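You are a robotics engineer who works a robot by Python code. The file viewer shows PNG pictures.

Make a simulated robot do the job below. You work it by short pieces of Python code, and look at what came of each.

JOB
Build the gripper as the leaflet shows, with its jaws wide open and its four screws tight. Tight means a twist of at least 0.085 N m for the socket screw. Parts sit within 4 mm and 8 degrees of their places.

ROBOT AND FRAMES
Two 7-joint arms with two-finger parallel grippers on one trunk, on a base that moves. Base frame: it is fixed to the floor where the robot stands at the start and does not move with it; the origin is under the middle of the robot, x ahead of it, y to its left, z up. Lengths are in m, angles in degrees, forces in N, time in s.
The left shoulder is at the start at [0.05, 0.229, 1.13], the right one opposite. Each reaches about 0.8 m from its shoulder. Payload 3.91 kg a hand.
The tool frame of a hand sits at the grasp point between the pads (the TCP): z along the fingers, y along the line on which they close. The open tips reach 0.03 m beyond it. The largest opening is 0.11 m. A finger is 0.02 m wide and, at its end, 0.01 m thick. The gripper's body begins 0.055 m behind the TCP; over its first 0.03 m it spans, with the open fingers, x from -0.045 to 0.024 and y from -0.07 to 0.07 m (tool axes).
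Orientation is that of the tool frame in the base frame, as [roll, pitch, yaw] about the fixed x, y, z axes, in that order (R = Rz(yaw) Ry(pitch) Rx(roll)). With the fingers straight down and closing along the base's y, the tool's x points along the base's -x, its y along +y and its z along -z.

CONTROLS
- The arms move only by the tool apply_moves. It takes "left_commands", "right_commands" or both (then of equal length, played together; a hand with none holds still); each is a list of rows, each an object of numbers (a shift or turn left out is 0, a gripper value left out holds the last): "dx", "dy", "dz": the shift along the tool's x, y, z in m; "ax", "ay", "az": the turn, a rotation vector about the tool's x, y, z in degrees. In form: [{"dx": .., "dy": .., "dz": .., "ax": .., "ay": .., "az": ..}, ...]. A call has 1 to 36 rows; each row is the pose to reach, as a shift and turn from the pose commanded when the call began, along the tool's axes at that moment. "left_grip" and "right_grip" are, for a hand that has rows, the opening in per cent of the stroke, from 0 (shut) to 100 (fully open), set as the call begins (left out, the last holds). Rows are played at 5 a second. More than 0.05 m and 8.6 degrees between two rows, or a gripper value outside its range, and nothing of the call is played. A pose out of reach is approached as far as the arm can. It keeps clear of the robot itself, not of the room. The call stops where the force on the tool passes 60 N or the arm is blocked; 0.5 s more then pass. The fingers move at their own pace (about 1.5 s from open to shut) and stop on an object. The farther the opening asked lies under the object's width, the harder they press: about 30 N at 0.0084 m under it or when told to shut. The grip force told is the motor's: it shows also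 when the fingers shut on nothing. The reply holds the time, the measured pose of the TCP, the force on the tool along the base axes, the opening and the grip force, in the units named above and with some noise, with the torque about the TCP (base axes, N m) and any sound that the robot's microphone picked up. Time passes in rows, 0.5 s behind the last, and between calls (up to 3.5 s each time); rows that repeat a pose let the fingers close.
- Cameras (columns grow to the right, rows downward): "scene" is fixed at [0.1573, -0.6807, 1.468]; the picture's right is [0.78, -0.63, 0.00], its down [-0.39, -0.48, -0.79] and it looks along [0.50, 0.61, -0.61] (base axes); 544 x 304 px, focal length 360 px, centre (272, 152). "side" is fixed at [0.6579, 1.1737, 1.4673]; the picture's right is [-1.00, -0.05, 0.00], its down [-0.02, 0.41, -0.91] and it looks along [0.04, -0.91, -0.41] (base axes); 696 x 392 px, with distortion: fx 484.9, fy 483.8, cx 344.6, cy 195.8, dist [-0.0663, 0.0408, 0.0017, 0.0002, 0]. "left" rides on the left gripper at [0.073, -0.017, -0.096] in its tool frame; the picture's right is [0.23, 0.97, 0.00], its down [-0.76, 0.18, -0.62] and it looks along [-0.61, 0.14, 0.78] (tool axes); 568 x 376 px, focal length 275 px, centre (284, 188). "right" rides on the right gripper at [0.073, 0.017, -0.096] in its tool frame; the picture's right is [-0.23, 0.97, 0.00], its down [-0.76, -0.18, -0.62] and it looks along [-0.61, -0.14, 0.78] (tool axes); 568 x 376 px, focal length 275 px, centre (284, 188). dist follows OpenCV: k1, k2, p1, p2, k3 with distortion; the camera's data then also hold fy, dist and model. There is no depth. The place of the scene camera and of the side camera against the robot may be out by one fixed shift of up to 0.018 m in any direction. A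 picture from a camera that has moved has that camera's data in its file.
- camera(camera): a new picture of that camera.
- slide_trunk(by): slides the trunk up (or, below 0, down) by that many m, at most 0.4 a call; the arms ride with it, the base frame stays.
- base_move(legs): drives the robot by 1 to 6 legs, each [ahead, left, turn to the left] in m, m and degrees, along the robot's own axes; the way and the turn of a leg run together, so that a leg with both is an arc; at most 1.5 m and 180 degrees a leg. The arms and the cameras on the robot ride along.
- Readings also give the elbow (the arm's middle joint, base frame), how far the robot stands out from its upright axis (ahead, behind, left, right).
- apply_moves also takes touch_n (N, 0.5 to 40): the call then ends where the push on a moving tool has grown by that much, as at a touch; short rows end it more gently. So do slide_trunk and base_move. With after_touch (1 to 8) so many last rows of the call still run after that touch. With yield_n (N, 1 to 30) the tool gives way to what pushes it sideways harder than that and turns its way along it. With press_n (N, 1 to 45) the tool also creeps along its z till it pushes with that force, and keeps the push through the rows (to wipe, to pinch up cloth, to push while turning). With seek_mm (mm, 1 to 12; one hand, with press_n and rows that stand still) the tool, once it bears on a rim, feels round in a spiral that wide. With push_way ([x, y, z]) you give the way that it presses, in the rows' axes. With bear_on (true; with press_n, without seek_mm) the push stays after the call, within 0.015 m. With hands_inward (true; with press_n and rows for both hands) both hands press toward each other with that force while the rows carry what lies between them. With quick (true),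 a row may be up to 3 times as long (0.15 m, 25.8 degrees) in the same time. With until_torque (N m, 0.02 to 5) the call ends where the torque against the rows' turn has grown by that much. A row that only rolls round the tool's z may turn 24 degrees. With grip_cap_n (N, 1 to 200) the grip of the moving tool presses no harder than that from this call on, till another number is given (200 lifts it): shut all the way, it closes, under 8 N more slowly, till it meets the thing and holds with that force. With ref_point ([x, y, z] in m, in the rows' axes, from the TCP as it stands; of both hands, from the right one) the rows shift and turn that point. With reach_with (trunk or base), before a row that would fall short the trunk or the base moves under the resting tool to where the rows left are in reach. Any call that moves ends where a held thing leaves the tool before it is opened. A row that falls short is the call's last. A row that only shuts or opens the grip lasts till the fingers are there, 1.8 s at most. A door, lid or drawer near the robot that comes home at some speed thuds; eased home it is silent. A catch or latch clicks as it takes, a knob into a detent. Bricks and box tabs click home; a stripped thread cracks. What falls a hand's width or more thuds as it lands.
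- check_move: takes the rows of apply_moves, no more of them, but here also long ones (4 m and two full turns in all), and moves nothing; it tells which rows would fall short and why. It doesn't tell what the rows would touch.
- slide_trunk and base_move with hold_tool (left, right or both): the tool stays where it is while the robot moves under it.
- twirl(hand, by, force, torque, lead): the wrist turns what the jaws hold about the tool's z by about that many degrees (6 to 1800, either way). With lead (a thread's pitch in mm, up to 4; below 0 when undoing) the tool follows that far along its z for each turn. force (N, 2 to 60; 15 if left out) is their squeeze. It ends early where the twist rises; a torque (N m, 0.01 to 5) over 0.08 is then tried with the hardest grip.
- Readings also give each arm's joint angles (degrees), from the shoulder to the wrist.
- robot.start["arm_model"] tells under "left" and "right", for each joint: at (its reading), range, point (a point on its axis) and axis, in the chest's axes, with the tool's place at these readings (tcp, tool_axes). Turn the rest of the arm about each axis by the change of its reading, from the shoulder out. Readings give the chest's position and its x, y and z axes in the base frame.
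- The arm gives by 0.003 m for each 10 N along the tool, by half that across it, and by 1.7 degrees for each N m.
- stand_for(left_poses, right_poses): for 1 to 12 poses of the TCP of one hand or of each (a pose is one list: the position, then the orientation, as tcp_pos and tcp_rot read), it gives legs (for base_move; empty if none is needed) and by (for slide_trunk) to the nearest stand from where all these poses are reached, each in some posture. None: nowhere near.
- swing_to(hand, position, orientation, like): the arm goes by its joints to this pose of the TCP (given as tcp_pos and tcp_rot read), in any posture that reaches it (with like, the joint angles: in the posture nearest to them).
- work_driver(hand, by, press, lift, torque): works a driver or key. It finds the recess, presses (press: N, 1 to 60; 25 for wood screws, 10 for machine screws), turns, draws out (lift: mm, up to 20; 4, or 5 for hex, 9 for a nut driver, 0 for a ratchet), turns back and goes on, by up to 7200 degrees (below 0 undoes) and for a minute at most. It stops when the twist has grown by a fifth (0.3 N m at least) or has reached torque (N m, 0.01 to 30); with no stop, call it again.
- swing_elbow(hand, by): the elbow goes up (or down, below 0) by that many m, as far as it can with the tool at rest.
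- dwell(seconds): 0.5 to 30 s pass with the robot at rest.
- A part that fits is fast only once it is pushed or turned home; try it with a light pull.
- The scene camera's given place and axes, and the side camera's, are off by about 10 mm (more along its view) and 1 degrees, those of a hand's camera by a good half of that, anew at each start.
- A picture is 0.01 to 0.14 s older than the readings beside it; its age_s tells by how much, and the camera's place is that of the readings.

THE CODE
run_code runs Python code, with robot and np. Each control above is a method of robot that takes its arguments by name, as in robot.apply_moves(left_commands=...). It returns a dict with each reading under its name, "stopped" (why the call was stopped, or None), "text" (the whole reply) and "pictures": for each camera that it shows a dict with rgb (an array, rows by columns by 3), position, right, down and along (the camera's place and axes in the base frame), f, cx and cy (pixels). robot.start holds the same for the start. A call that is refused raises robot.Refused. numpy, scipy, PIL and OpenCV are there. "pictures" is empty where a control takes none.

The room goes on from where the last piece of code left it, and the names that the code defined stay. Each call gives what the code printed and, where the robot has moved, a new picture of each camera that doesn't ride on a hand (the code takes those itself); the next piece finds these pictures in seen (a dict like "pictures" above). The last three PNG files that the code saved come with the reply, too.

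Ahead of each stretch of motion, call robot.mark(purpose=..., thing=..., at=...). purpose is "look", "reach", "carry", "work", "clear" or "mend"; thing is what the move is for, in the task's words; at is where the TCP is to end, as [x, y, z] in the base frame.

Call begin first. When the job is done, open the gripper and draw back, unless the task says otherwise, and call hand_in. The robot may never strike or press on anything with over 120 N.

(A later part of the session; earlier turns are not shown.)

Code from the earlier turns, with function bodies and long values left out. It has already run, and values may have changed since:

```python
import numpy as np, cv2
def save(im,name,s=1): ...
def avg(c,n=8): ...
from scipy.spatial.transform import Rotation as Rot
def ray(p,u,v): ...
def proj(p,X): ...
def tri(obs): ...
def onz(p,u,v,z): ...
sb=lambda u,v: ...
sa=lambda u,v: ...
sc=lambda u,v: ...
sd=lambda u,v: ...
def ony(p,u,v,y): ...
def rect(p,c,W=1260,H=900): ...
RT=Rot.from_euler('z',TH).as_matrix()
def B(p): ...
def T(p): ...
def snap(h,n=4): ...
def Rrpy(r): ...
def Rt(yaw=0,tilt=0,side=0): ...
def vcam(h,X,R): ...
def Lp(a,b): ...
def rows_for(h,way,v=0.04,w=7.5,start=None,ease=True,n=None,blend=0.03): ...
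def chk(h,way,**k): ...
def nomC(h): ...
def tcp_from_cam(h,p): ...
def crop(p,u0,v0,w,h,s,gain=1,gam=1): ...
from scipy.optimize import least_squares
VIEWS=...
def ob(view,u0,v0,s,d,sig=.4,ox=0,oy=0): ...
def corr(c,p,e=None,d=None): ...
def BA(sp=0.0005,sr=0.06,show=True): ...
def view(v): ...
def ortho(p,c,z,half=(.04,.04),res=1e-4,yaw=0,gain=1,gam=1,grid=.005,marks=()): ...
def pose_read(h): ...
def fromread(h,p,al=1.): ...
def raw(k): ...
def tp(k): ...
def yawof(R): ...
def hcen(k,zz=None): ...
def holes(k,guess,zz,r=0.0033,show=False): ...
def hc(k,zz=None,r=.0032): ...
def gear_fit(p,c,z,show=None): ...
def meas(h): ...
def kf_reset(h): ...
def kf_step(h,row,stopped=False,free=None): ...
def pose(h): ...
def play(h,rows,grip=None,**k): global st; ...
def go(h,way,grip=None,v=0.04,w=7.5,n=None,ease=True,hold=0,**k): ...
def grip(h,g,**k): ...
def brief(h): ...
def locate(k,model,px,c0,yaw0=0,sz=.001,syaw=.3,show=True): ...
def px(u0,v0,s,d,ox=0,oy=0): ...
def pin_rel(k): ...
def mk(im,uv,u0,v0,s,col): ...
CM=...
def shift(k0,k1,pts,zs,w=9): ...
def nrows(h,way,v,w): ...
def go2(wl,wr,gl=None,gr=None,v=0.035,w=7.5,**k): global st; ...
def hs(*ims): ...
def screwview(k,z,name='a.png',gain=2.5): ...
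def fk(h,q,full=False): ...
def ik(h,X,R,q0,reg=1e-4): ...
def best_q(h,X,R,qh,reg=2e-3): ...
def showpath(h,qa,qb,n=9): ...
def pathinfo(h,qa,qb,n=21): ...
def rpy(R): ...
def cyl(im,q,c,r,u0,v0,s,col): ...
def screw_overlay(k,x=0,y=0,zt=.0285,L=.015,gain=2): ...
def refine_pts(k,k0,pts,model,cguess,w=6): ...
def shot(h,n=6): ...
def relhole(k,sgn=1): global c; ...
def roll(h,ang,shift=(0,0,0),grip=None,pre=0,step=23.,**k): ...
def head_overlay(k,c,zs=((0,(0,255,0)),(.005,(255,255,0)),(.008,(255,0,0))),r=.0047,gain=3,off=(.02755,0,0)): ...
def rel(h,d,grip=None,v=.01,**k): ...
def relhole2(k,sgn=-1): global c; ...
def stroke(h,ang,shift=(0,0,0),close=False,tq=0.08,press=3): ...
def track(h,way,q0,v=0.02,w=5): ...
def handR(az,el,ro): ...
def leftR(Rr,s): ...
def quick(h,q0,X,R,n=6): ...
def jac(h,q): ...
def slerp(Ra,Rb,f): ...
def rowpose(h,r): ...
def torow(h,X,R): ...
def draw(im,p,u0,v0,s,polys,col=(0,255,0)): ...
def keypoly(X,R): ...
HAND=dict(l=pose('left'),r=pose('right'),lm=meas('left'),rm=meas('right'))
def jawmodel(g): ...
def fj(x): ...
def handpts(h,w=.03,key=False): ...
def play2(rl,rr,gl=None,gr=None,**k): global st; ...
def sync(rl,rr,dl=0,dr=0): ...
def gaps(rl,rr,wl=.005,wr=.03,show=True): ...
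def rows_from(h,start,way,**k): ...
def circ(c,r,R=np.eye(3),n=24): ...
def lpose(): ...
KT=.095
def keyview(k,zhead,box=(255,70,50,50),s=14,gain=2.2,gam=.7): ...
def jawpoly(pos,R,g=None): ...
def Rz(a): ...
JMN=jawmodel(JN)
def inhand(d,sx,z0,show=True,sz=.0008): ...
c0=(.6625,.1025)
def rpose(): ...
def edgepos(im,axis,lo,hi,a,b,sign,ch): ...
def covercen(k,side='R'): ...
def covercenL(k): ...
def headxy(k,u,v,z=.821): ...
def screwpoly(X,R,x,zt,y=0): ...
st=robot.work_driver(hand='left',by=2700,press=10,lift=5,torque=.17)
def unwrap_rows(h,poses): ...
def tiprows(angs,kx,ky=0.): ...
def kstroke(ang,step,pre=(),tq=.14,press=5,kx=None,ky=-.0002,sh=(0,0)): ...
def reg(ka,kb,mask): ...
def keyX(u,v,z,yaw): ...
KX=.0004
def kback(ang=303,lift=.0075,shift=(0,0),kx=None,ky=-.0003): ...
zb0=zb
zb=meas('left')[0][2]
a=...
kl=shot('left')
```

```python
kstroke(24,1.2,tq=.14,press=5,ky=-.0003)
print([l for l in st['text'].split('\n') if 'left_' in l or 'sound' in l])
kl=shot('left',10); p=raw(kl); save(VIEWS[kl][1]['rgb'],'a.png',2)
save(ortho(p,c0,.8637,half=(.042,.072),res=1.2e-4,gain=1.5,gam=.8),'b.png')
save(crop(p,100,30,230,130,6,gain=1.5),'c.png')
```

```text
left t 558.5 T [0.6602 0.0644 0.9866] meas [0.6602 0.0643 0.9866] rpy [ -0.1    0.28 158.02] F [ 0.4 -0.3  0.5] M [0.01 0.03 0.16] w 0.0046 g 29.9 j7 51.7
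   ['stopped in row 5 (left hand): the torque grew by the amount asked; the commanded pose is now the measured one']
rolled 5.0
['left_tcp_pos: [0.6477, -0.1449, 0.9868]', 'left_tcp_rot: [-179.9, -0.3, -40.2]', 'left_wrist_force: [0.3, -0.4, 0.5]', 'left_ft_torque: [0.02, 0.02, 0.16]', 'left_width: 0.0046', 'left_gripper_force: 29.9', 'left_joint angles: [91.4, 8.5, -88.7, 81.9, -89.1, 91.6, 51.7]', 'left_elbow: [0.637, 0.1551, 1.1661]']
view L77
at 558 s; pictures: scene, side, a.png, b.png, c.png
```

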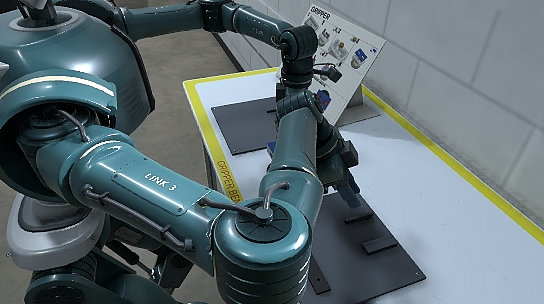

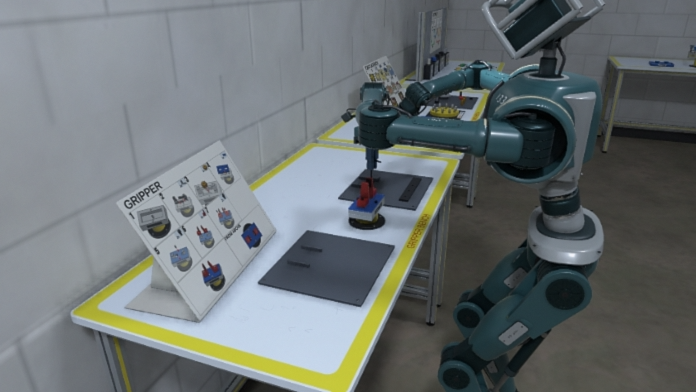

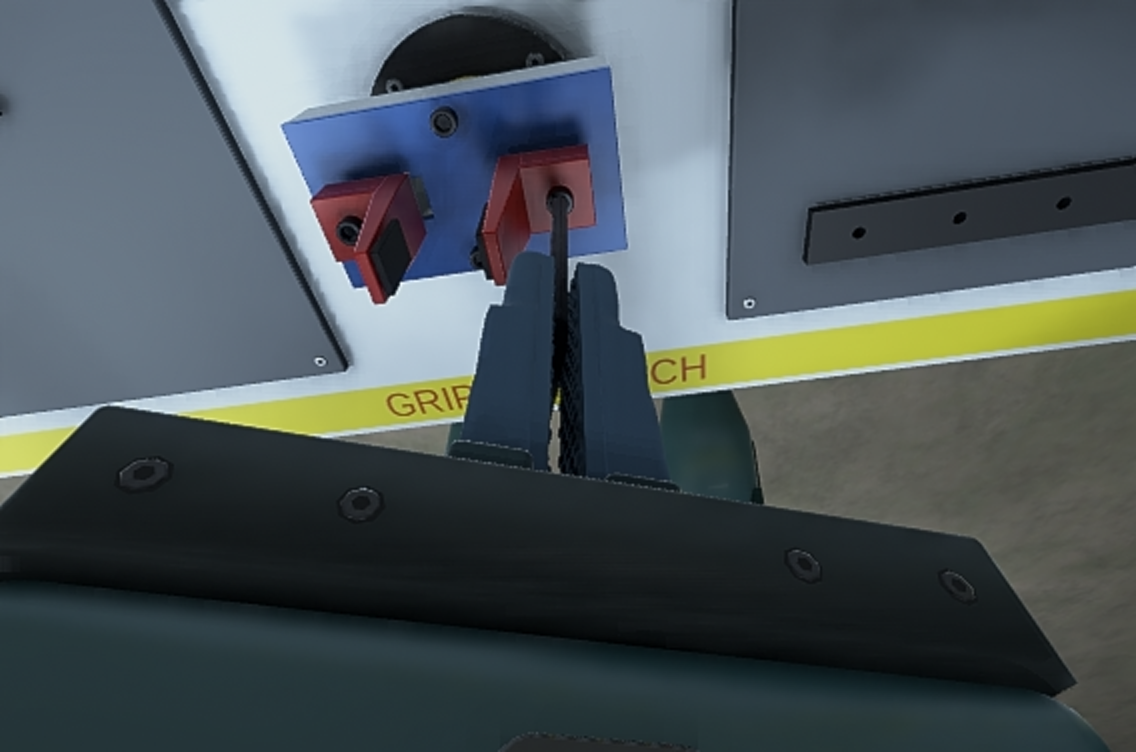

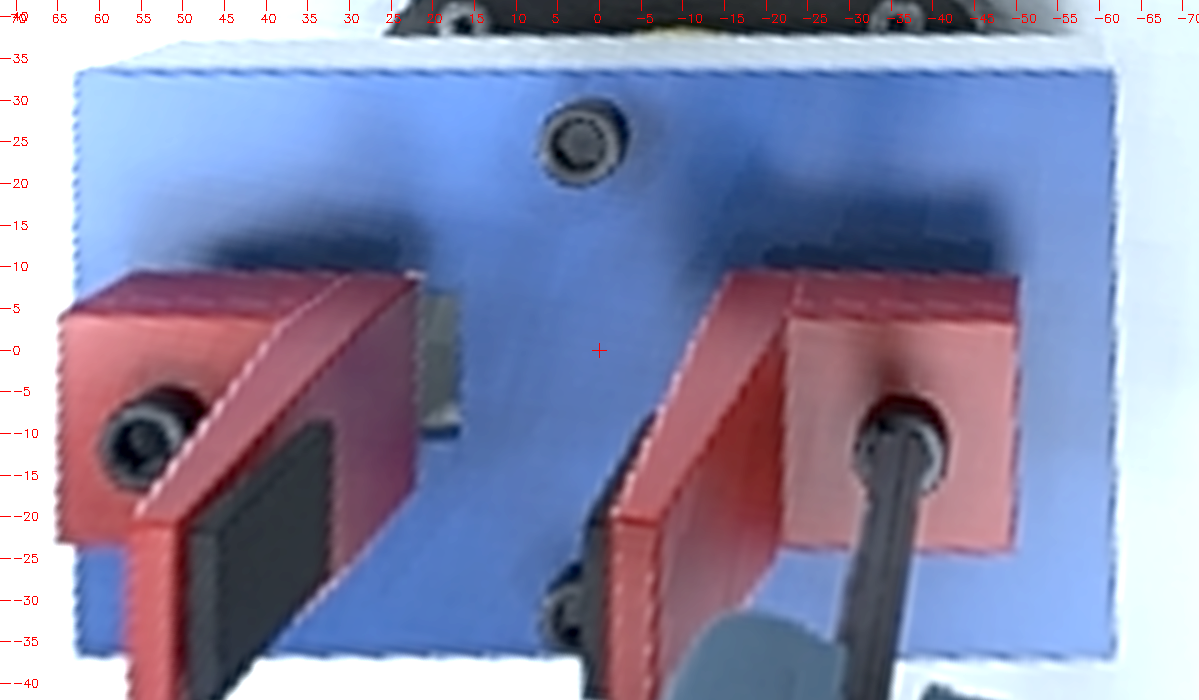

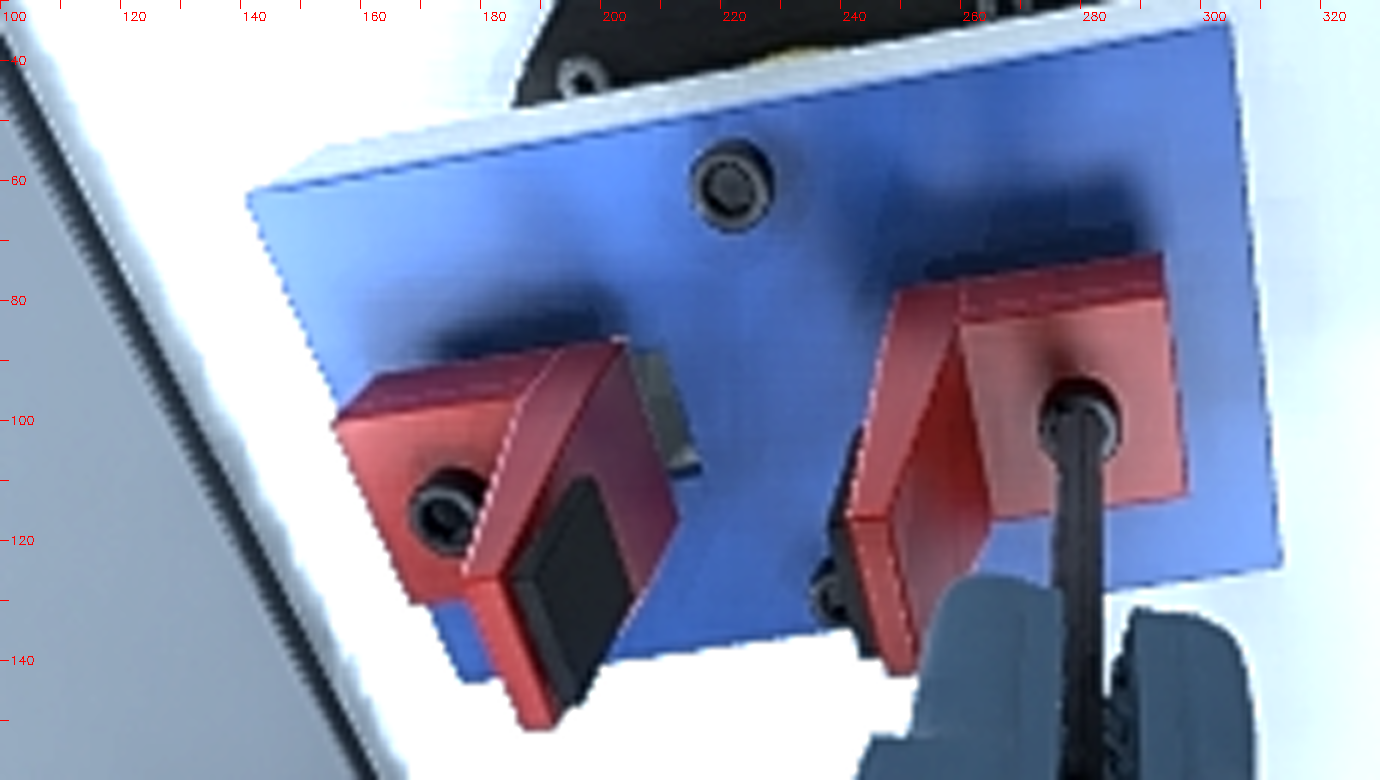

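```python
p=raw('L77')
cc,cy=locate('L77',CM,px(100,30,6,{'cfl':(246,195),'cfr':(1227,25),'cnr':(1282,566),'cnl':(464,684)}),np.array([.6625,.103,.8637]))
def fitjaw(p,d,v0,yaw0):
    M=np.array([JMN[n] for n in d])*1e-3; U=np.array(list(d.values()))
    def f(x):
        R=Rot.from_euler('xyz',x[3:],degrees=True).as_matrix()@Rot.from_euler('z',yaw0,degrees=True).as_matrix()
        return np.r_[((proj(p,((M-[0,0,.011])@R.T+x[:3])@RT.T)-U)/.5).ravel(),(x[2]-cc[2]-.017)/.003]
    s=least_squares(f,[.662,v0,.8806,0,0,0],x_scale=[1e-3]*3+[1]*3)
    print('post top vs cover mm',((s.x[:3]-cc)*1e3).round(1),'lean/yaw',s.x[3:].round(1),'rms',np.sqrt(np.mean(s.fun**2)).round(2))
    return s.x
xl=fitjaw(p,px(100,30,6,{'bo+':(377,373),'to+':(333,424),'to-':(411,606),'bi+':(626,338),'bi-':(679,518),'tb+':(465,572),'tf+':(503,575),'tb-':(526,731),'tf-':(556,727)}),.143,-90)
xr=fitjaw(p,px(100,30,6,{'bo-':(1162,253),'to-':(1166,300),'to+':(1187,494),'bi-':(897,292),'k-':(960,325),'k+':(992,522),'tf-':(847,514),'tb-':(888,518),'tf+':(890,674)}),.063,90)
print(T(p['position']))
```

```text
locate [0.6607 0.1031 0.8635 0.0075] res px {'cfl': [0.0, 0.3], 'cfr': [0.3, -0.1], 'cnr': [-0.2, -0.1], 'cnl': [-0.2, -0.1]}
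post top vs cover mm [ 0.2 39.9 16.9] lean/yaw [ 0.4  0.  -1.3] rms 0.71
post top vs cover mm [ -0.5 -37.9  16.1] lean/yaw [-0.3 -0.2 -1.1] rms 0.95
[0.7321 0.0512 1.0862]
at 558 s; pictures: none, as the robot has not moved
```

```python
X,R=pose('left'); d=R.T@B([0,-1,0])
robot.mark(purpose='work',thing='jaws (slide them wide open)',at=list(map(float,X+B([0,-.0025,0]))))
rows=[dict(az=-3.)]+[dict(dx=float(d[0]*s_),dy=float(d[1]*s_),az=-3.) for s_ in np.arange(.0007,.0057,.0007)]
play('left',rows,touch_n=5); kf_reset('left')
kl=shot('left',10); p=raw(kl); save(crop(p,100,30,230,130,6,gain=1.5),'c.png')
```

```text
left t 560.4 T [0.6606 0.0599 0.9861] meas [0.6609 0.0611 0.9856] rpy [ -0.28   0.22 161.05] F [-0.1  3.5 -0.6] M [ 0.28 -0.02  0.1 ] w 0.0046 g 30.1 j7 54.8
view L78
at 560 s; pictures: scene, side, c.png
```

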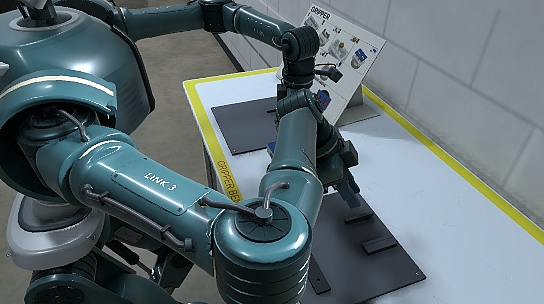

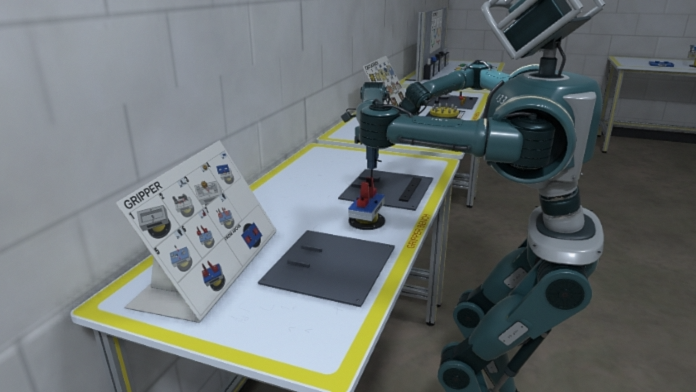

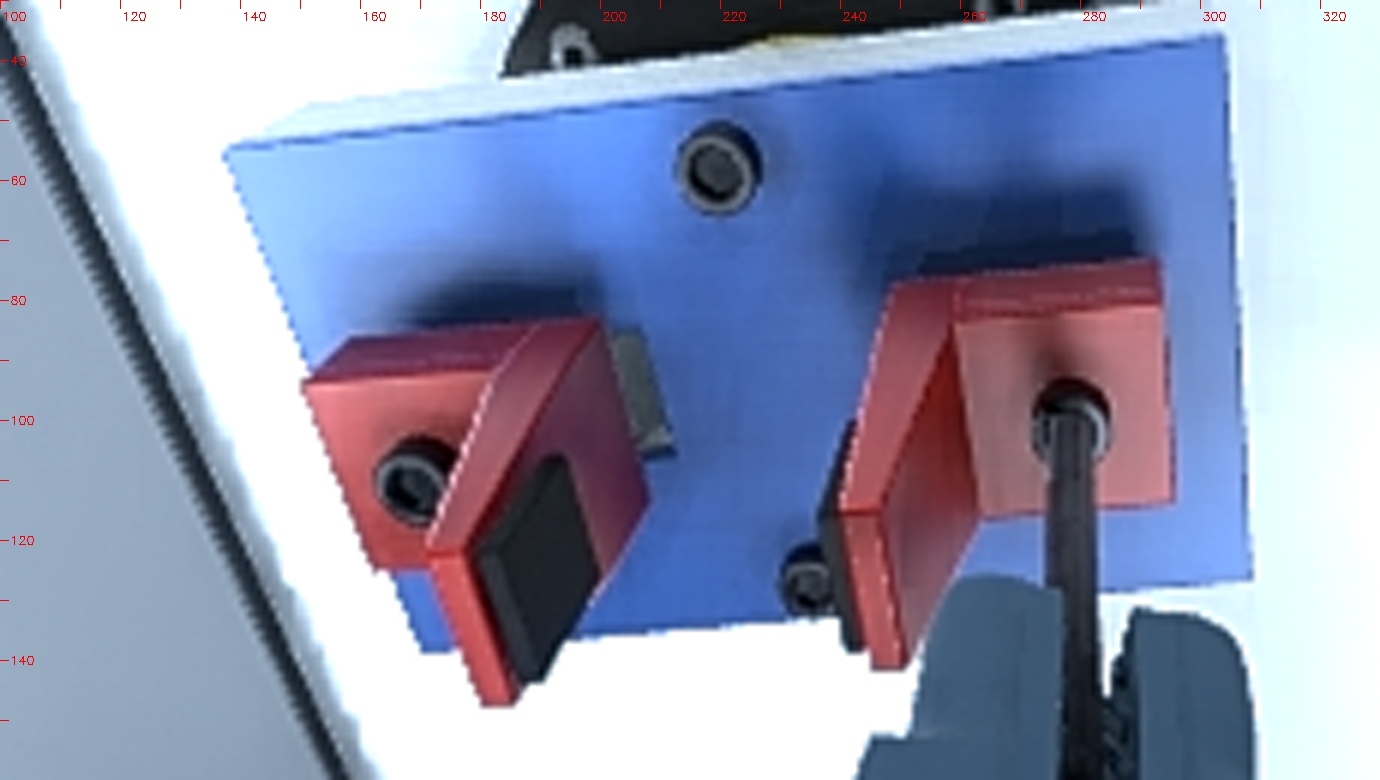

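```python
p=raw('L78')
cc,cy=locate('L78',CM,px(100,30,6,{'cfl':(222,150),'cfr':(1222,33),'cnr':(1253,579),'cnl':(421,653)}),np.array([.6625,.103,.8637]))
xl=fitjaw(p,px(100,30,6,{'bo+':(349,336),'to+':(302,382),'to-':(374,572),'bi+':(601,318),'bi-':(651,500),'tb+':(425,546),'tf+':(465,549),'tb-':(481,707),'tf-':(514,705)}),.143,-90)
xr=fitjaw(p,px(100,30,6,{'bo-':(1158,258),'to-':(1161,305),'to+':(1176,501),'bi-':(892,282),'k-':(954,320),'k+':(980,519),'tf-':(839,510),'tb-':(880,513),'tf+':(872,671)}),.063,90)
A=[]
for k in('L77','L78'):
    A.append(ortho(raw(k),(.6607,.1031),.8866,half=(.016,.066),res=1e-4,gain=1.5,gam=.8)); A.append(ortho(raw(k),(.6607+.02,.1031),.8637,half=(.006,.066),res=1e-4,gain=1.5,gam=.8))
save(np.vstack(A),'a.png')
```

```text
locate [0.6616 0.1035 0.8634 0.1528] res px {'cfl': [-0.2, -0.1], 'cfr': [0.3, 0.3], 'cnr': [-0.2, -0.3], 'cnl': [0.1, 0.1]}
post top vs cover mm [-0.2 40.1 16. ] lean/yaw [ 0.3 -0.  -1.3] rms 0.51
post top vs cover mm [ -0.5 -39.6  16. ] lean/yaw [ 0.2 -0.6 -0.8] rms 0.75
at 560 s; pictures: a.png
```

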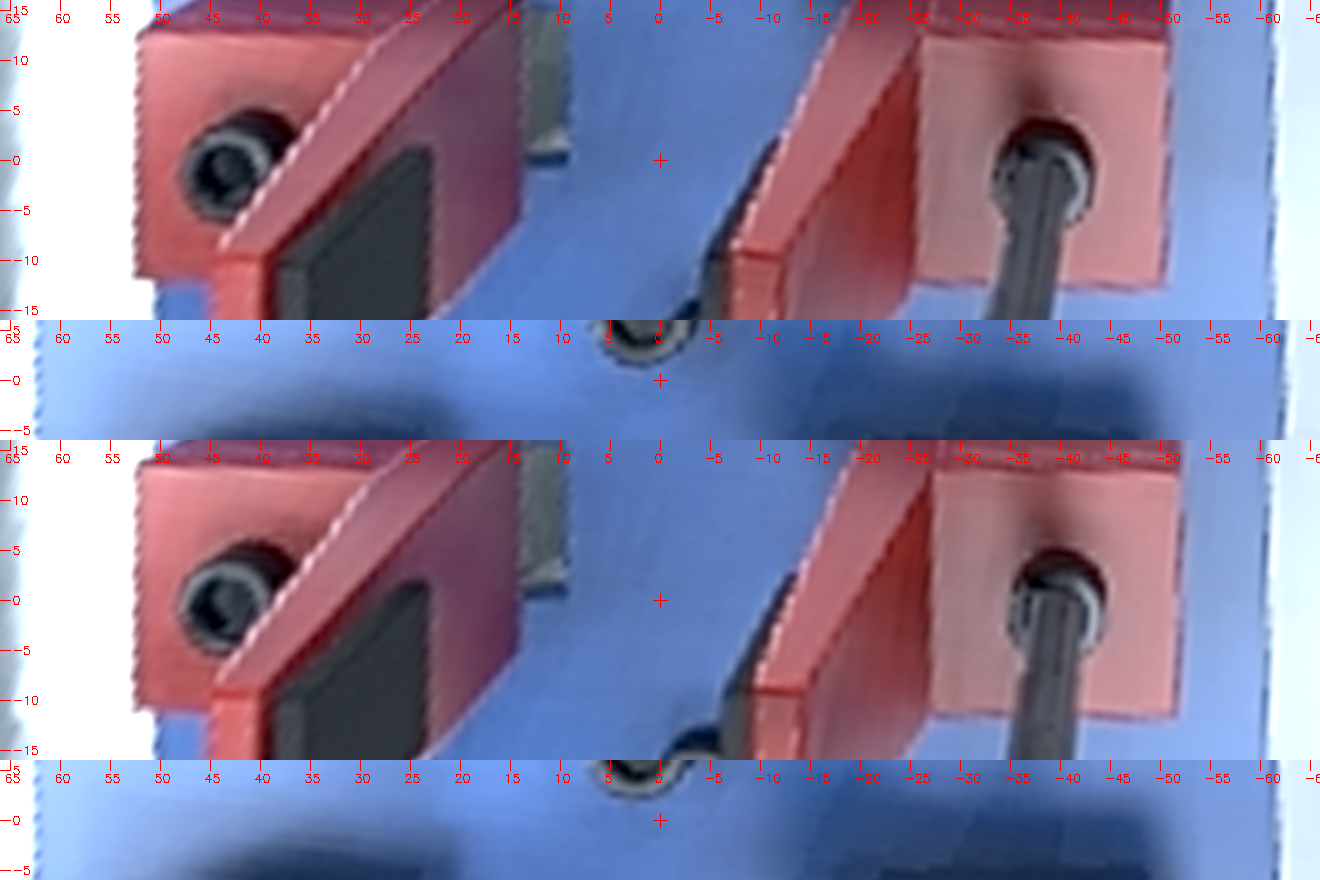

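```python
X,R=pose('left'); Xl_h,Rl_h=HAND['l']; Xr_h,Rr_h=HAND['r']
R1=R@Rot.from_euler('z',-2,degrees=True).as_matrix()
X1=X+B([0,.0009,.002]); X2=X+B([0,.0009,.010])
rl=[torow('left',X1,R1),torow('left',X2,R1)]+rows_from('left',(X2,R1),[(X+B([0,0,.062]),slerp(R1,Rl_h,.06)),(Xl_h+[0,0,.004]-B([.008,.015,0]),slerp(R1,Rl_h,.85)),(Xl_h,Rl_h)],v=.02,w=6.5)
Xpre=Xr_h-Rr_h[:,2]*.045
rr=rows_for('right',[(B([.64,-.01,1.02]),slerp(pose('right')[1],Rr_h,.85)),(Xpre,Rr_h)],v=.026,w=7)
rl,rr=sync(rl,rr,dr=len(rl)-len(rr)+3); gaps(rl,rr,wr=.025)
```

```text
[0.661 0.062 0.988] [0.661 0.063 0.893] [ 0.67  -0.171  0.979] 0.069
[0.661 0.062 0.996] [0.661 0.063 0.901] [ 0.67  -0.171  0.979] 0.07
[0.661 0.062 1.005] [0.661 0.062 0.91 ] [ 0.67  -0.171  0.979] 0.07
[0.661 0.061 1.025] [0.661 0.06  0.93 ] [ 0.67  -0.171  0.979] 0.07
[0.661 0.061 1.044] [0.661 0.058 0.949] [ 0.67  -0.171  0.979] 0.076
[0.664 0.068 1.047] [0.663 0.058 0.953] [ 0.669 -0.161  0.981] 0.08
[0.668 0.076 1.046] [0.665 0.06  0.953] [ 0.665 -0.142  0.986] 0.078
[0.673 0.084 1.046] [0.666 0.062 0.954] [ 0.662 -0.124  0.991] 0.073
[0.677 0.093 1.045] [0.667 0.064 0.955] [ 0.658 -0.105  0.995] 0.073
[0.681 0.101 1.044] [0.668 0.067 0.957] [ 0.654 -0.086  1.   ] 0.08
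[0.685 0.109 1.044] [0.668 0.07  0.959] [ 0.651 -0.067  1.005] 0.085
[0.689 0.117 1.043] [0.668 0.073 0.962] [ 0.647 -0.049  1.01 ] 0.084
[0.694 0.126 1.043] [0.668 0.078 0.965] [ 0.644 -0.03   1.015] 0.084
[0.698 0.134 1.042] [0.667 0.083 0.968] [ 0.64  -0.011  1.02 ] 0.071
[0.703 0.143 1.039] [0.667 0.089 0.97 ] [0.637 0.013 1.022] 0.055
[0.705 0.148 1.038] [0.667 0.093 0.971] [0.635 0.038 1.023] 0.04
[0.705 0.148 1.038] [0.667 0.093 0.971] [0.632 0.063 1.025] 0.031
[0.705 0.148 1.038] [0.667 0.093 0.971] [0.629 0.088 1.027] 0.031
[0.705 0.148 1.038] [0.667 0.093 0.971] [0.628 0.1   1.028] 0.027
[0.069 0.07  0.07  0.07  0.076 0.08  0.078 0.073 0.073 0.08  0.085 0.084 0.084 0.071 0.055 0.04  0.031 0.031 0.027]
every row is in reach
at 560 s; pictures: scene, side
```

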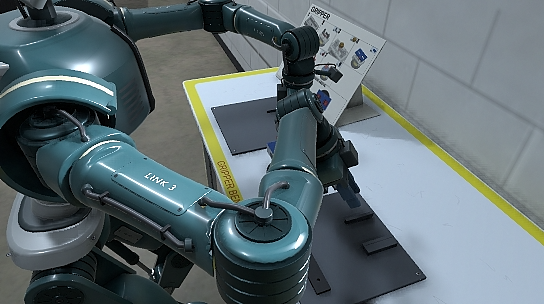

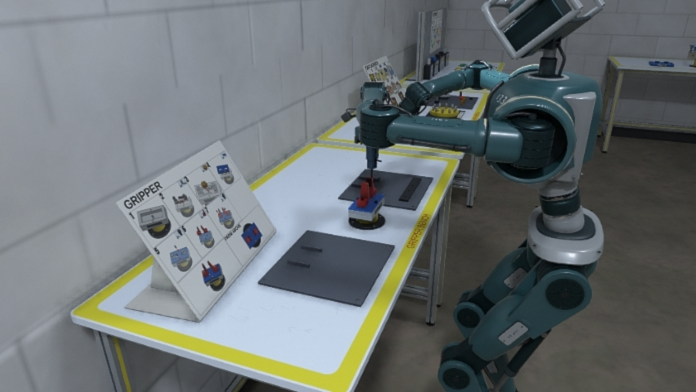

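```python
rr2=rr+[torow('right',Xr_h-Rr_h[:,2]*d_,Rr_h) for d_ in(.034,.02,.008,.002,0)]
rl2=rl+[rl[-1]]*5
print(robot.check_move(left_commands=rl2,right_commands=rr2)['text'])
robot.mark(purpose='carry',thing='hex key (hand back to the right hand)',at=list(map(float,Xl_h)))
play2(rl2,rr2)
kl=shot('left',10); kr=shot('right'); save(VIEWS[kl][1]['rgb'],'a.png',2); save(VIEWS[kr][1]['rgb'],'b.png',2)
Xl,Rl=lpose(); Xr,Rr=rpose(); print(Rr.T@(Xl+Rl@np.array([KX,0,KT])-Xr),Rr.T@Rl[:,2])
```

```text
every row is in reach
left t 565.7 T [0.7052 0.1464 1.0366] meas [0.7052 0.1455 1.0357] rpy [ 39.79  24.4  119.1 ] F [ 0.6  0.8 -0.9] M [ 0.03 -0.   -0.02] w 0.0046 g 30.3 j7 -24.2
right t 565.7 T [0.6651 0.1064 1.0015] meas [0.6657 0.1062 1.0014] rpy [-34.96 -45.11  54.89] F [-0.3  0.2 -0.2] M [ 0.03 -0.01 -0.01] w 0.0247 g 0.1 j7 -108.3
view L79
view R59
[ 0.0317 -0.0012  0.017 ] [ 0.9999 -0.0129 -0.0058]
at 566 s; pictures: scene, side, a.png, b.png
```

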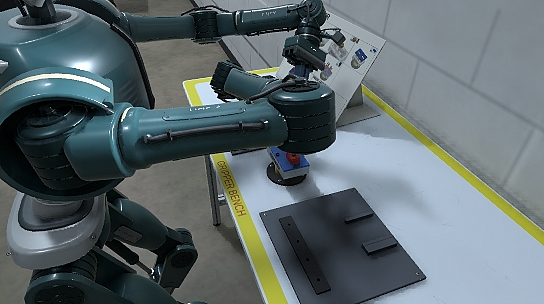

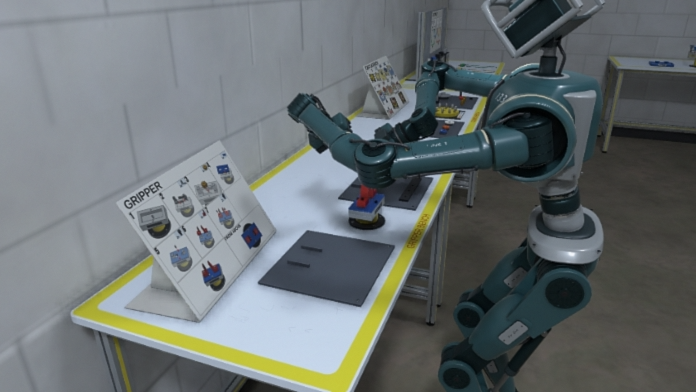

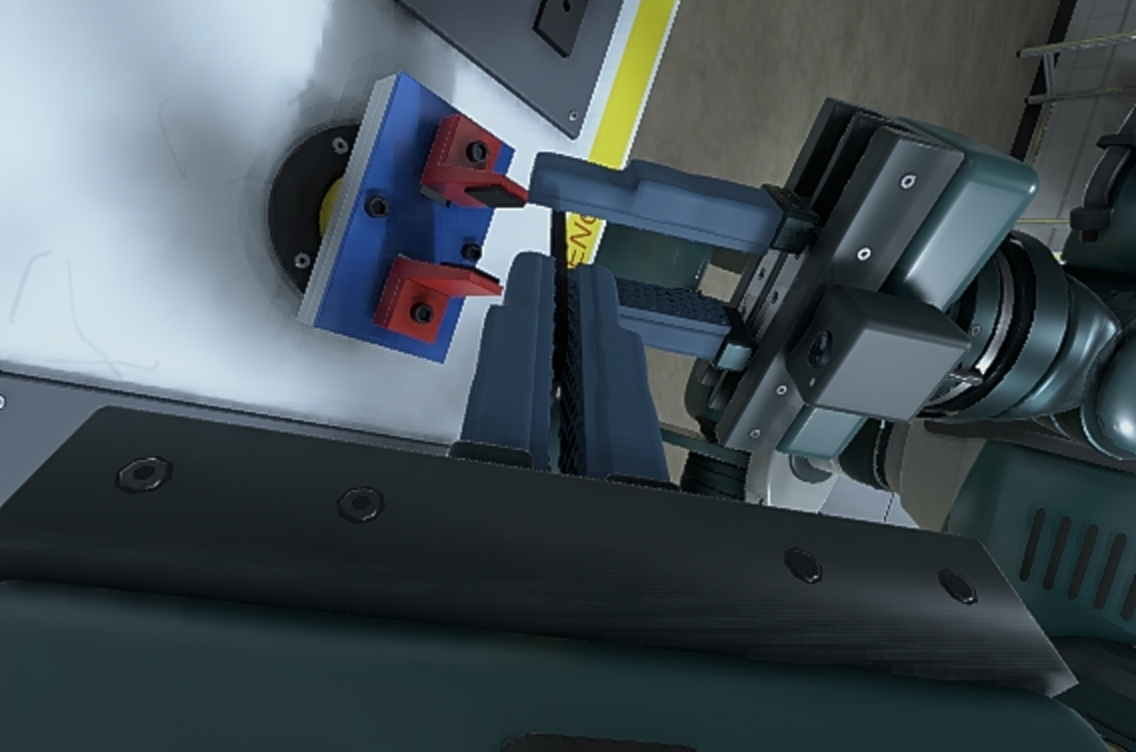

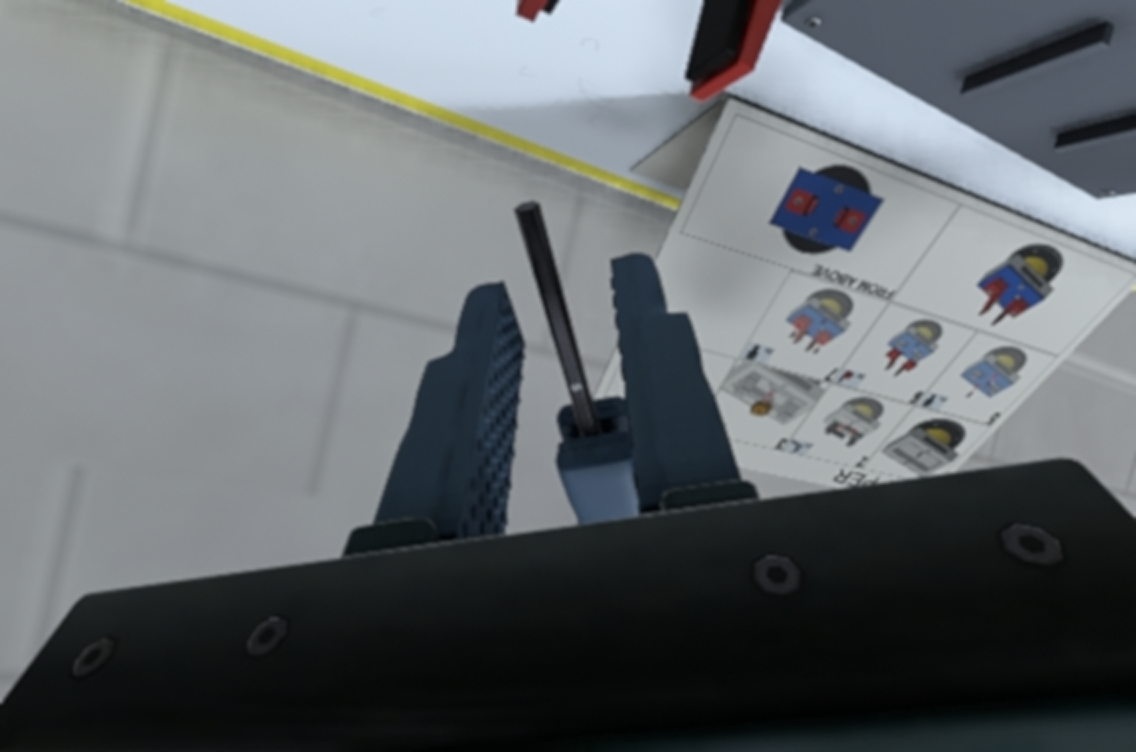

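```python
robot.mark(purpose='reach',thing='hex key (right hand takes it)',at=list(map(float,pose('right')[0])))
grip('right',0)
if st['right_width']>.002 and st['right_gripper_force']>20:
    robot.mark(purpose='clear',thing='hex key (left hand lets go)',at=list(map(float,pose('left')[0])))
    grip('left',25)
kl=shot('left'); kr=shot('right'); save(VIEWS[kl][1]['rgb'],'a.png',2)
im=crop(raw(kr),240,90,130,170,5,gain=1.6)
Xr,Rr=rpose(); draw(im,raw(kr),240,90,5,[Xr+np.array([[.030,0,.0172],[-.0605,0,.0172],[-.0605,.033,.0172]])@Rr.T]); save(im,'b.png')
Xl,Rl=pose('left'); Xr,Rr=pose('right')
LP=B([.60,.38,1.04])
Xa=Xl-Rl[:,2]*.045
rl=[torow('left',Xl-Rl[:,2]*d_,Rl) for d_ in(.012,.03,.045)]+rows_from('left',(Xa,Rl),[(Xa+B([-.01,.06,.01]),slerp(Rl,Rt(90),.25)),(LP,Rt(90))],v=.025,w=5)
kp=B([.7368,-.1415,.8405])
rr=rows_for('right',[(B([.72,-.085,.965]),slerp(Rt(-90),Rr,.25)),(kp+[0,0,.055],Rt(-90)),(kp+[0,0,.012],Rt(-90))],v=.025,w=7.5)
rl,rr=sync(rl,rr,dr=3)
keyR=np.array([[x,0,.0172] for x in np.linspace(.03,-.0605,10)]+[[-.0605,y,.0172] for y in(.011,.022,.033)])
for a,b in zip(rl,rr):
    xl,rl_=rowpose('left',a); xr,rr_=rowpose('right',b); K=xr+keyR@rr_.T; F=xl+handpts('left',.027)@rl_.T; Hh=T(xr+handpts('right',.005)[0]@rr_.T)
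    Pp=np.array([T(q) for q in np.vstack([K,xr+handpts('right',.005)@rr_.T])]); near=(abs(Pp[:,0]-.662)<.05)&(abs(Pp[:,1]-.103)<.08)
    print(T(xr).round(3),round(np.linalg.norm(K[:,None]-F[None],axis=2).min(),3),round(Pp[:,2].min(),3),round(Pp[near,2].min(),3) if near.any() else None)
print(robot.check_move(left_commands=rl,right_commands=rr)['text'])
```

```text
right t 566.4 T [0.6651 0.1064 1.0015] meas [0.6658 0.106  1.0014] rpy [-34.96 -45.11  54.89] F [-0.9 -0.8  0.2] M [-0.01 -0.03 -0.03] w 0.0046 g 30.4 j7 -108.3
left t 567.2 T [0.7052 0.1464 1.0366] meas [0.7049 0.1457 1.0358] rpy [ 39.79  24.4  119.1 ] F [ 0.5  1.3 -0.9] M [ 0.01  0.   -0.02] w 0.0275 g 0.0 j7 -24.2
view L80
view R60
[0.665 0.106 1.001] 0.014 0.969 0.969
[0.665 0.106 1.001] 0.013 0.969 0.969
[0.665 0.106 1.001] 0.02 0.969 0.969
[0.667 0.099 1.   ] 0.028 0.967 0.967
[0.671 0.085 0.997] 0.049 0.965 0.965
[0.675 0.071 0.995] 0.088 0.962 0.962
[0.679 0.058 0.992] 0.128 0.959 0.959
[0.683 0.044 0.989] 0.17 0.957 0.957
[0.687 0.03  0.987] 0.214 0.954 0.954
[0.691 0.016 0.984] 0.246 0.952 0.952
[0.695 0.002 0.982] 0.276 0.949 0.991
[ 0.699 -0.012  0.979] 0.309 0.945 1.012
[ 0.703 -0.026  0.976] 0.343 0.942 1.013
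[ 0.707 -0.04   0.974] 0.361 0.938 1.012
[ 0.711 -0.054  0.971] 0.376 0.935 1.014
[ 0.715 -0.068  0.968] 0.387 0.932 1.024
[ 0.719 -0.082  0.966] 0.398 0.93 1.029
[ 0.723 -0.095  0.953] 0.413 0.917 1.023
[ 0.727 -0.107  0.938] 0.43 0.902 None
[ 0.73  -0.12   0.922] 0.447 0.888 None
[ 0.734 -0.132  0.907] 0.464 0.873 None
[ 0.737 -0.141  0.89 ] 0.481 0.857 None
[ 0.737 -0.141  0.865] 0.495 0.832 None
[ 0.737 -0.141  0.852] 0.502 0.819 None
every row is in reach
at 567 s; pictures: scene, side, a.png, b.png
```

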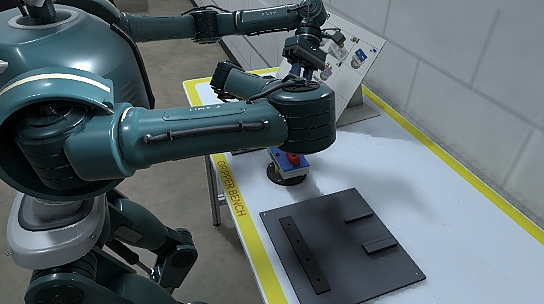

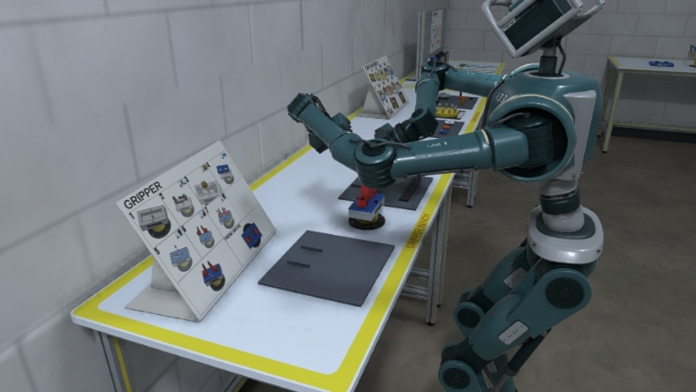

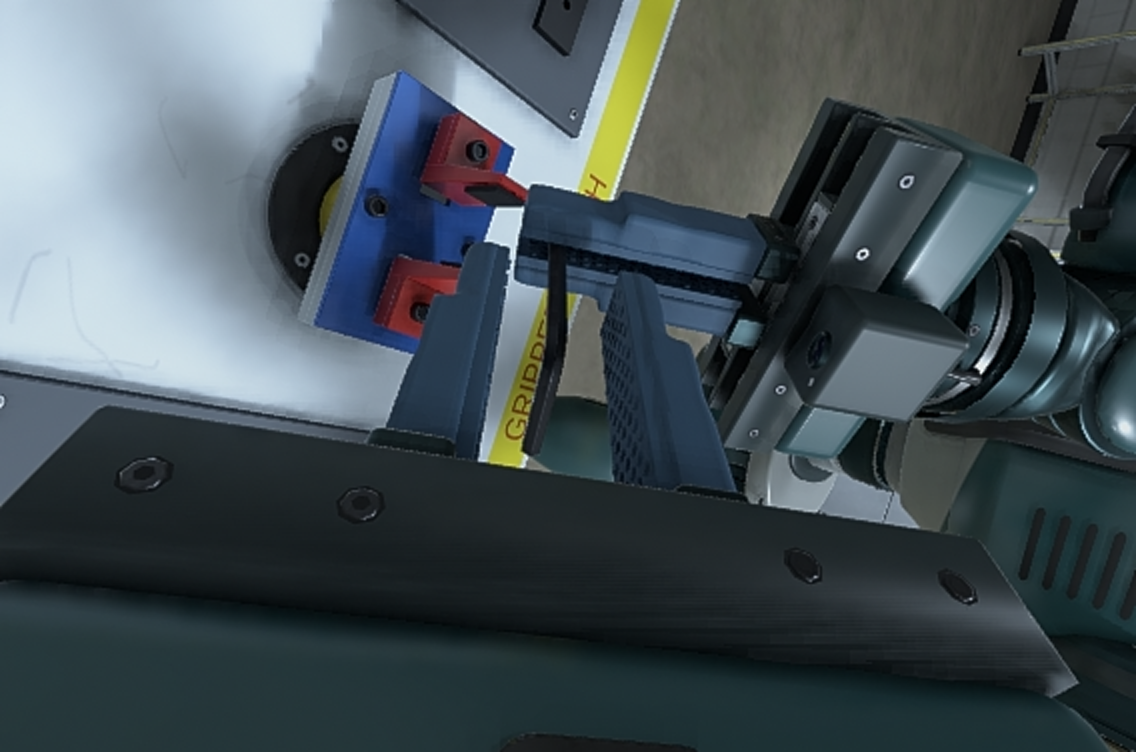

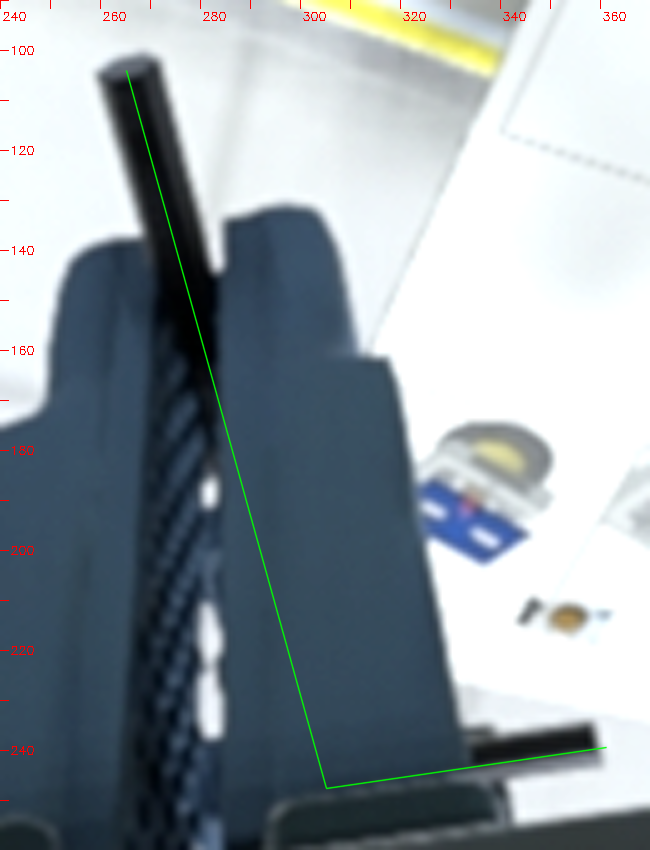

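```python
LP=B([.64,.31,1.06]); RLP=Rt(150)
pv=corr('left',vcam('left',LP,RLP)); print(proj(pv,B([.662,.103,.88])),proj(pv,B([.662,.04,.86])))
rl=[torow('left',Xl-Rl[:,2]*d_,Rl) for d_ in(.012,.03,.045)]+rows_from('left',(Xa,Rl),[(Xa+B([-.01,.05,.008]),slerp(Rl,RLP,.25)),(LP,RLP)],v=.022,w=5)
rr=rows_for('right',[(B([.72,-.085,.965]),slerp(Rt(-90),Rr,.25)),(kp+[0,0,.055],Rt(-90)),(kp+[0,0,.012],Rt(-90))],v=.025,w=7.5)
rl,rr=sync(rl,rr,dr=3); gaps(rl,rr,wl=.027,wr=.005,show=False)
robot.mark(purpose='carry',thing='hex key back onto its rests',at=list(map(float,kp)))
play2(rl,rr)
kr=shot('right'); save(VIEWS[kr][1]['rgb'],'a.png',2); kl=shot('left',10); save(VIEWS[kl][1]['rgb'],'b.png',2)
save(ortho(raw(kr),(.745,-.155),.8185,half=(.05,.07),res=1.5e-4,gain=2),'c.png')
```

```text
[[525.1053 -41.4159]] [[595.4081 -70.246 ]]
[0.008 0.012 0.009 0.015 0.042 0.056 0.062 0.08  0.103 0.125 0.139 0.153 0.168 0.174 0.179 0.19  0.205 0.225 0.25  0.271 0.294 0.315 0.323 0.328]
every row is in reach
left t 572.5 T [0.6402 0.3092 1.0597] meas [0.6404 0.3085 1.0594] rpy [ -0.11   0.08 149.93] F [-0.5 -0.2  1. ] M [-0.02  0.02  0.  ] w 0.0275 g 0.2 j7 27.0
right t 572.5 T [ 0.7363 -0.1416  0.852 ] meas [ 0.7361 -0.1416  0.8518] rpy [  0.04  -0.03 -90.02] F [-0.3 -0.5  0.1] M [ 0.    0.   -0.03] w 0.0046 g 30.0 j7 -52.7
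view R61
view L81
at 572 s; pictures: scene, side, a.png, b.png, c.png
```

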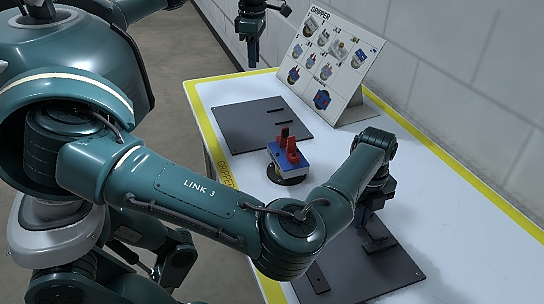

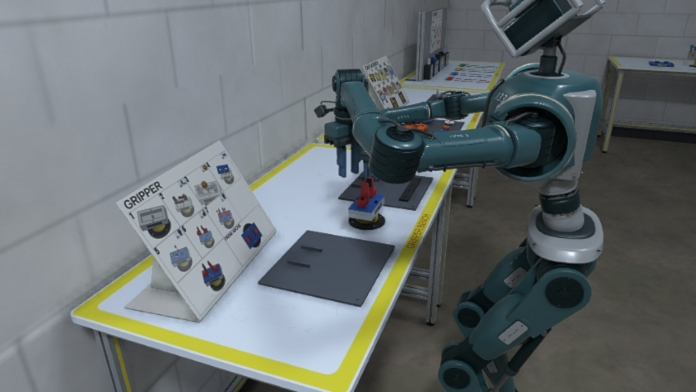

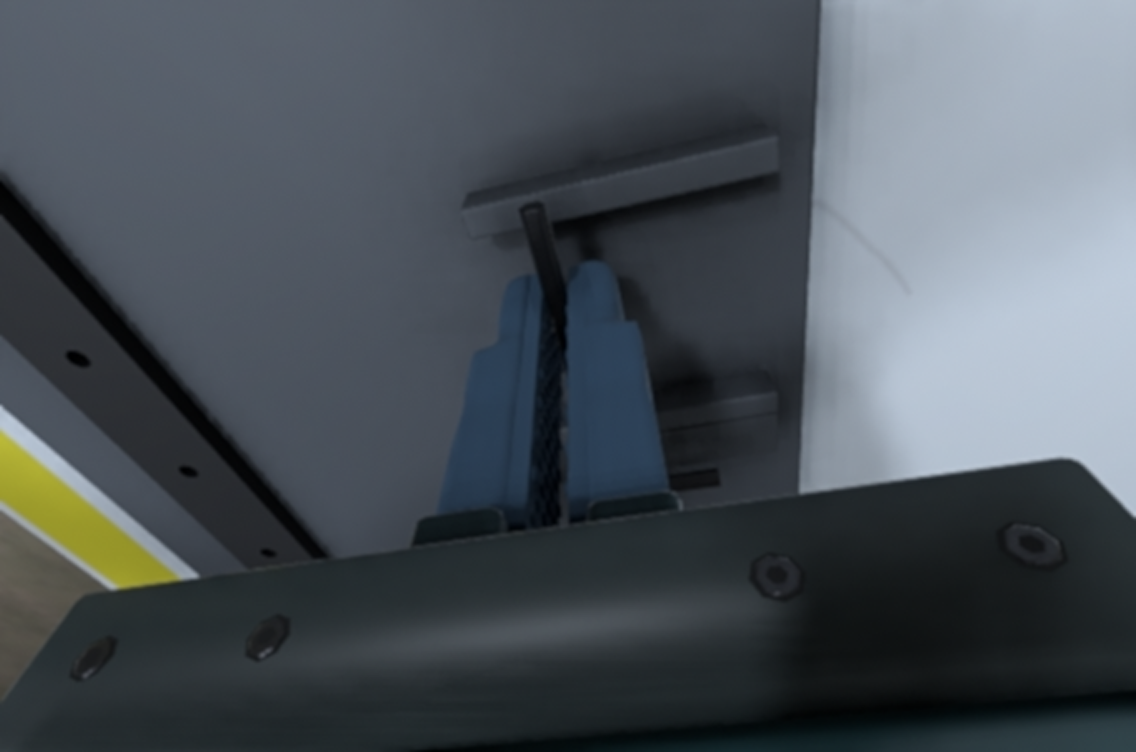

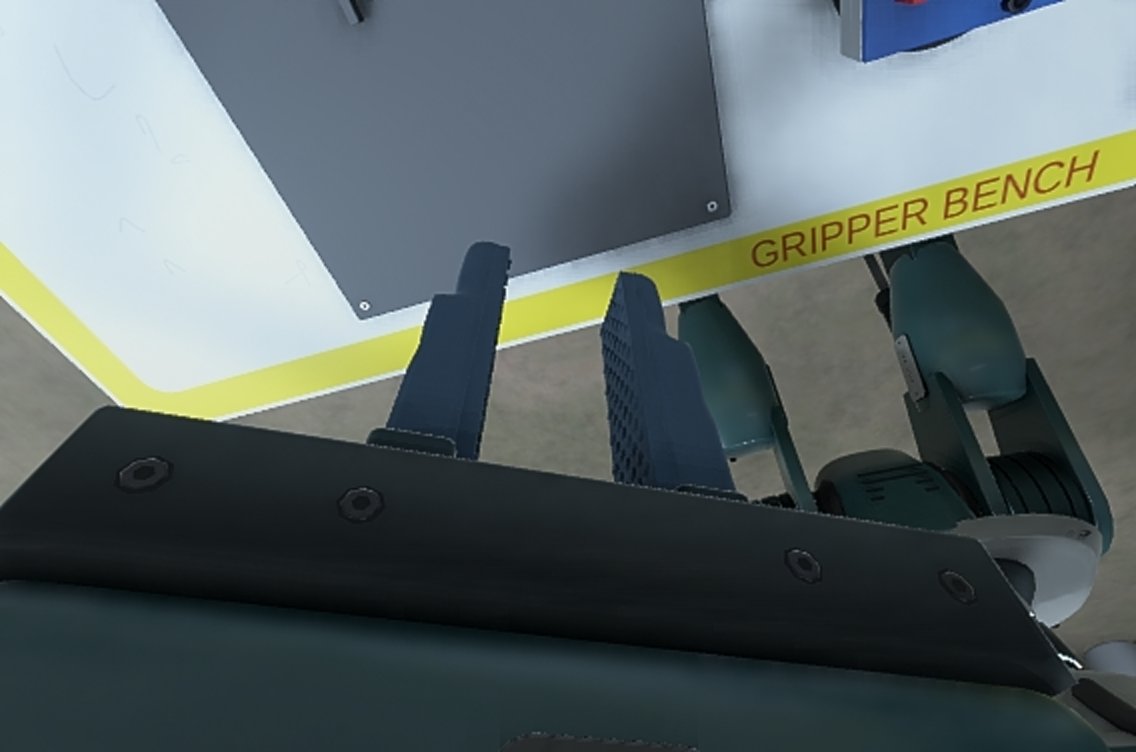

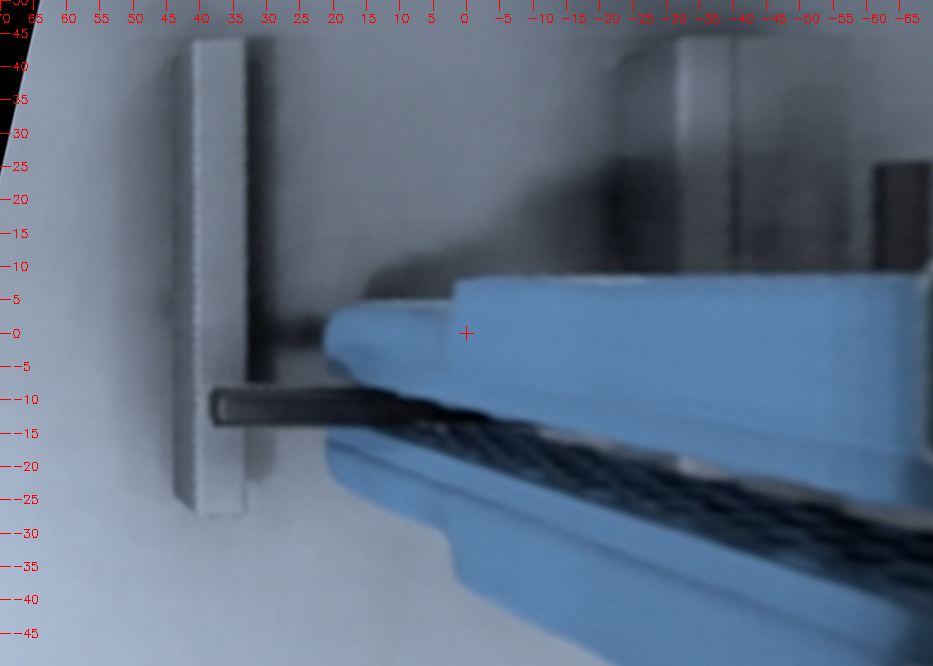

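```python
go('right',[(B([.737,-.1415,.8396]),Rt(-90))],v=.0025,touch_n=2.5)
kr=shot('right'); save(np.hstack([crop(VIEWS[k][1],220,70,190,190,4,gain=1.8) for k in('R31',kr)]),'a.png')
```

```text
right t 574.0 T [ 0.7372 -0.1416  0.8401] meas [ 0.7374 -0.1417  0.8407] rpy [  0.03  -0.04 -90.03] F [ 0.  -0.4  0.1] M [ 0.    0.03 -0.03] w 0.0046 g 29.8 j7 -53.1
view R62
at 574 s; pictures: scene, side, a.png
```

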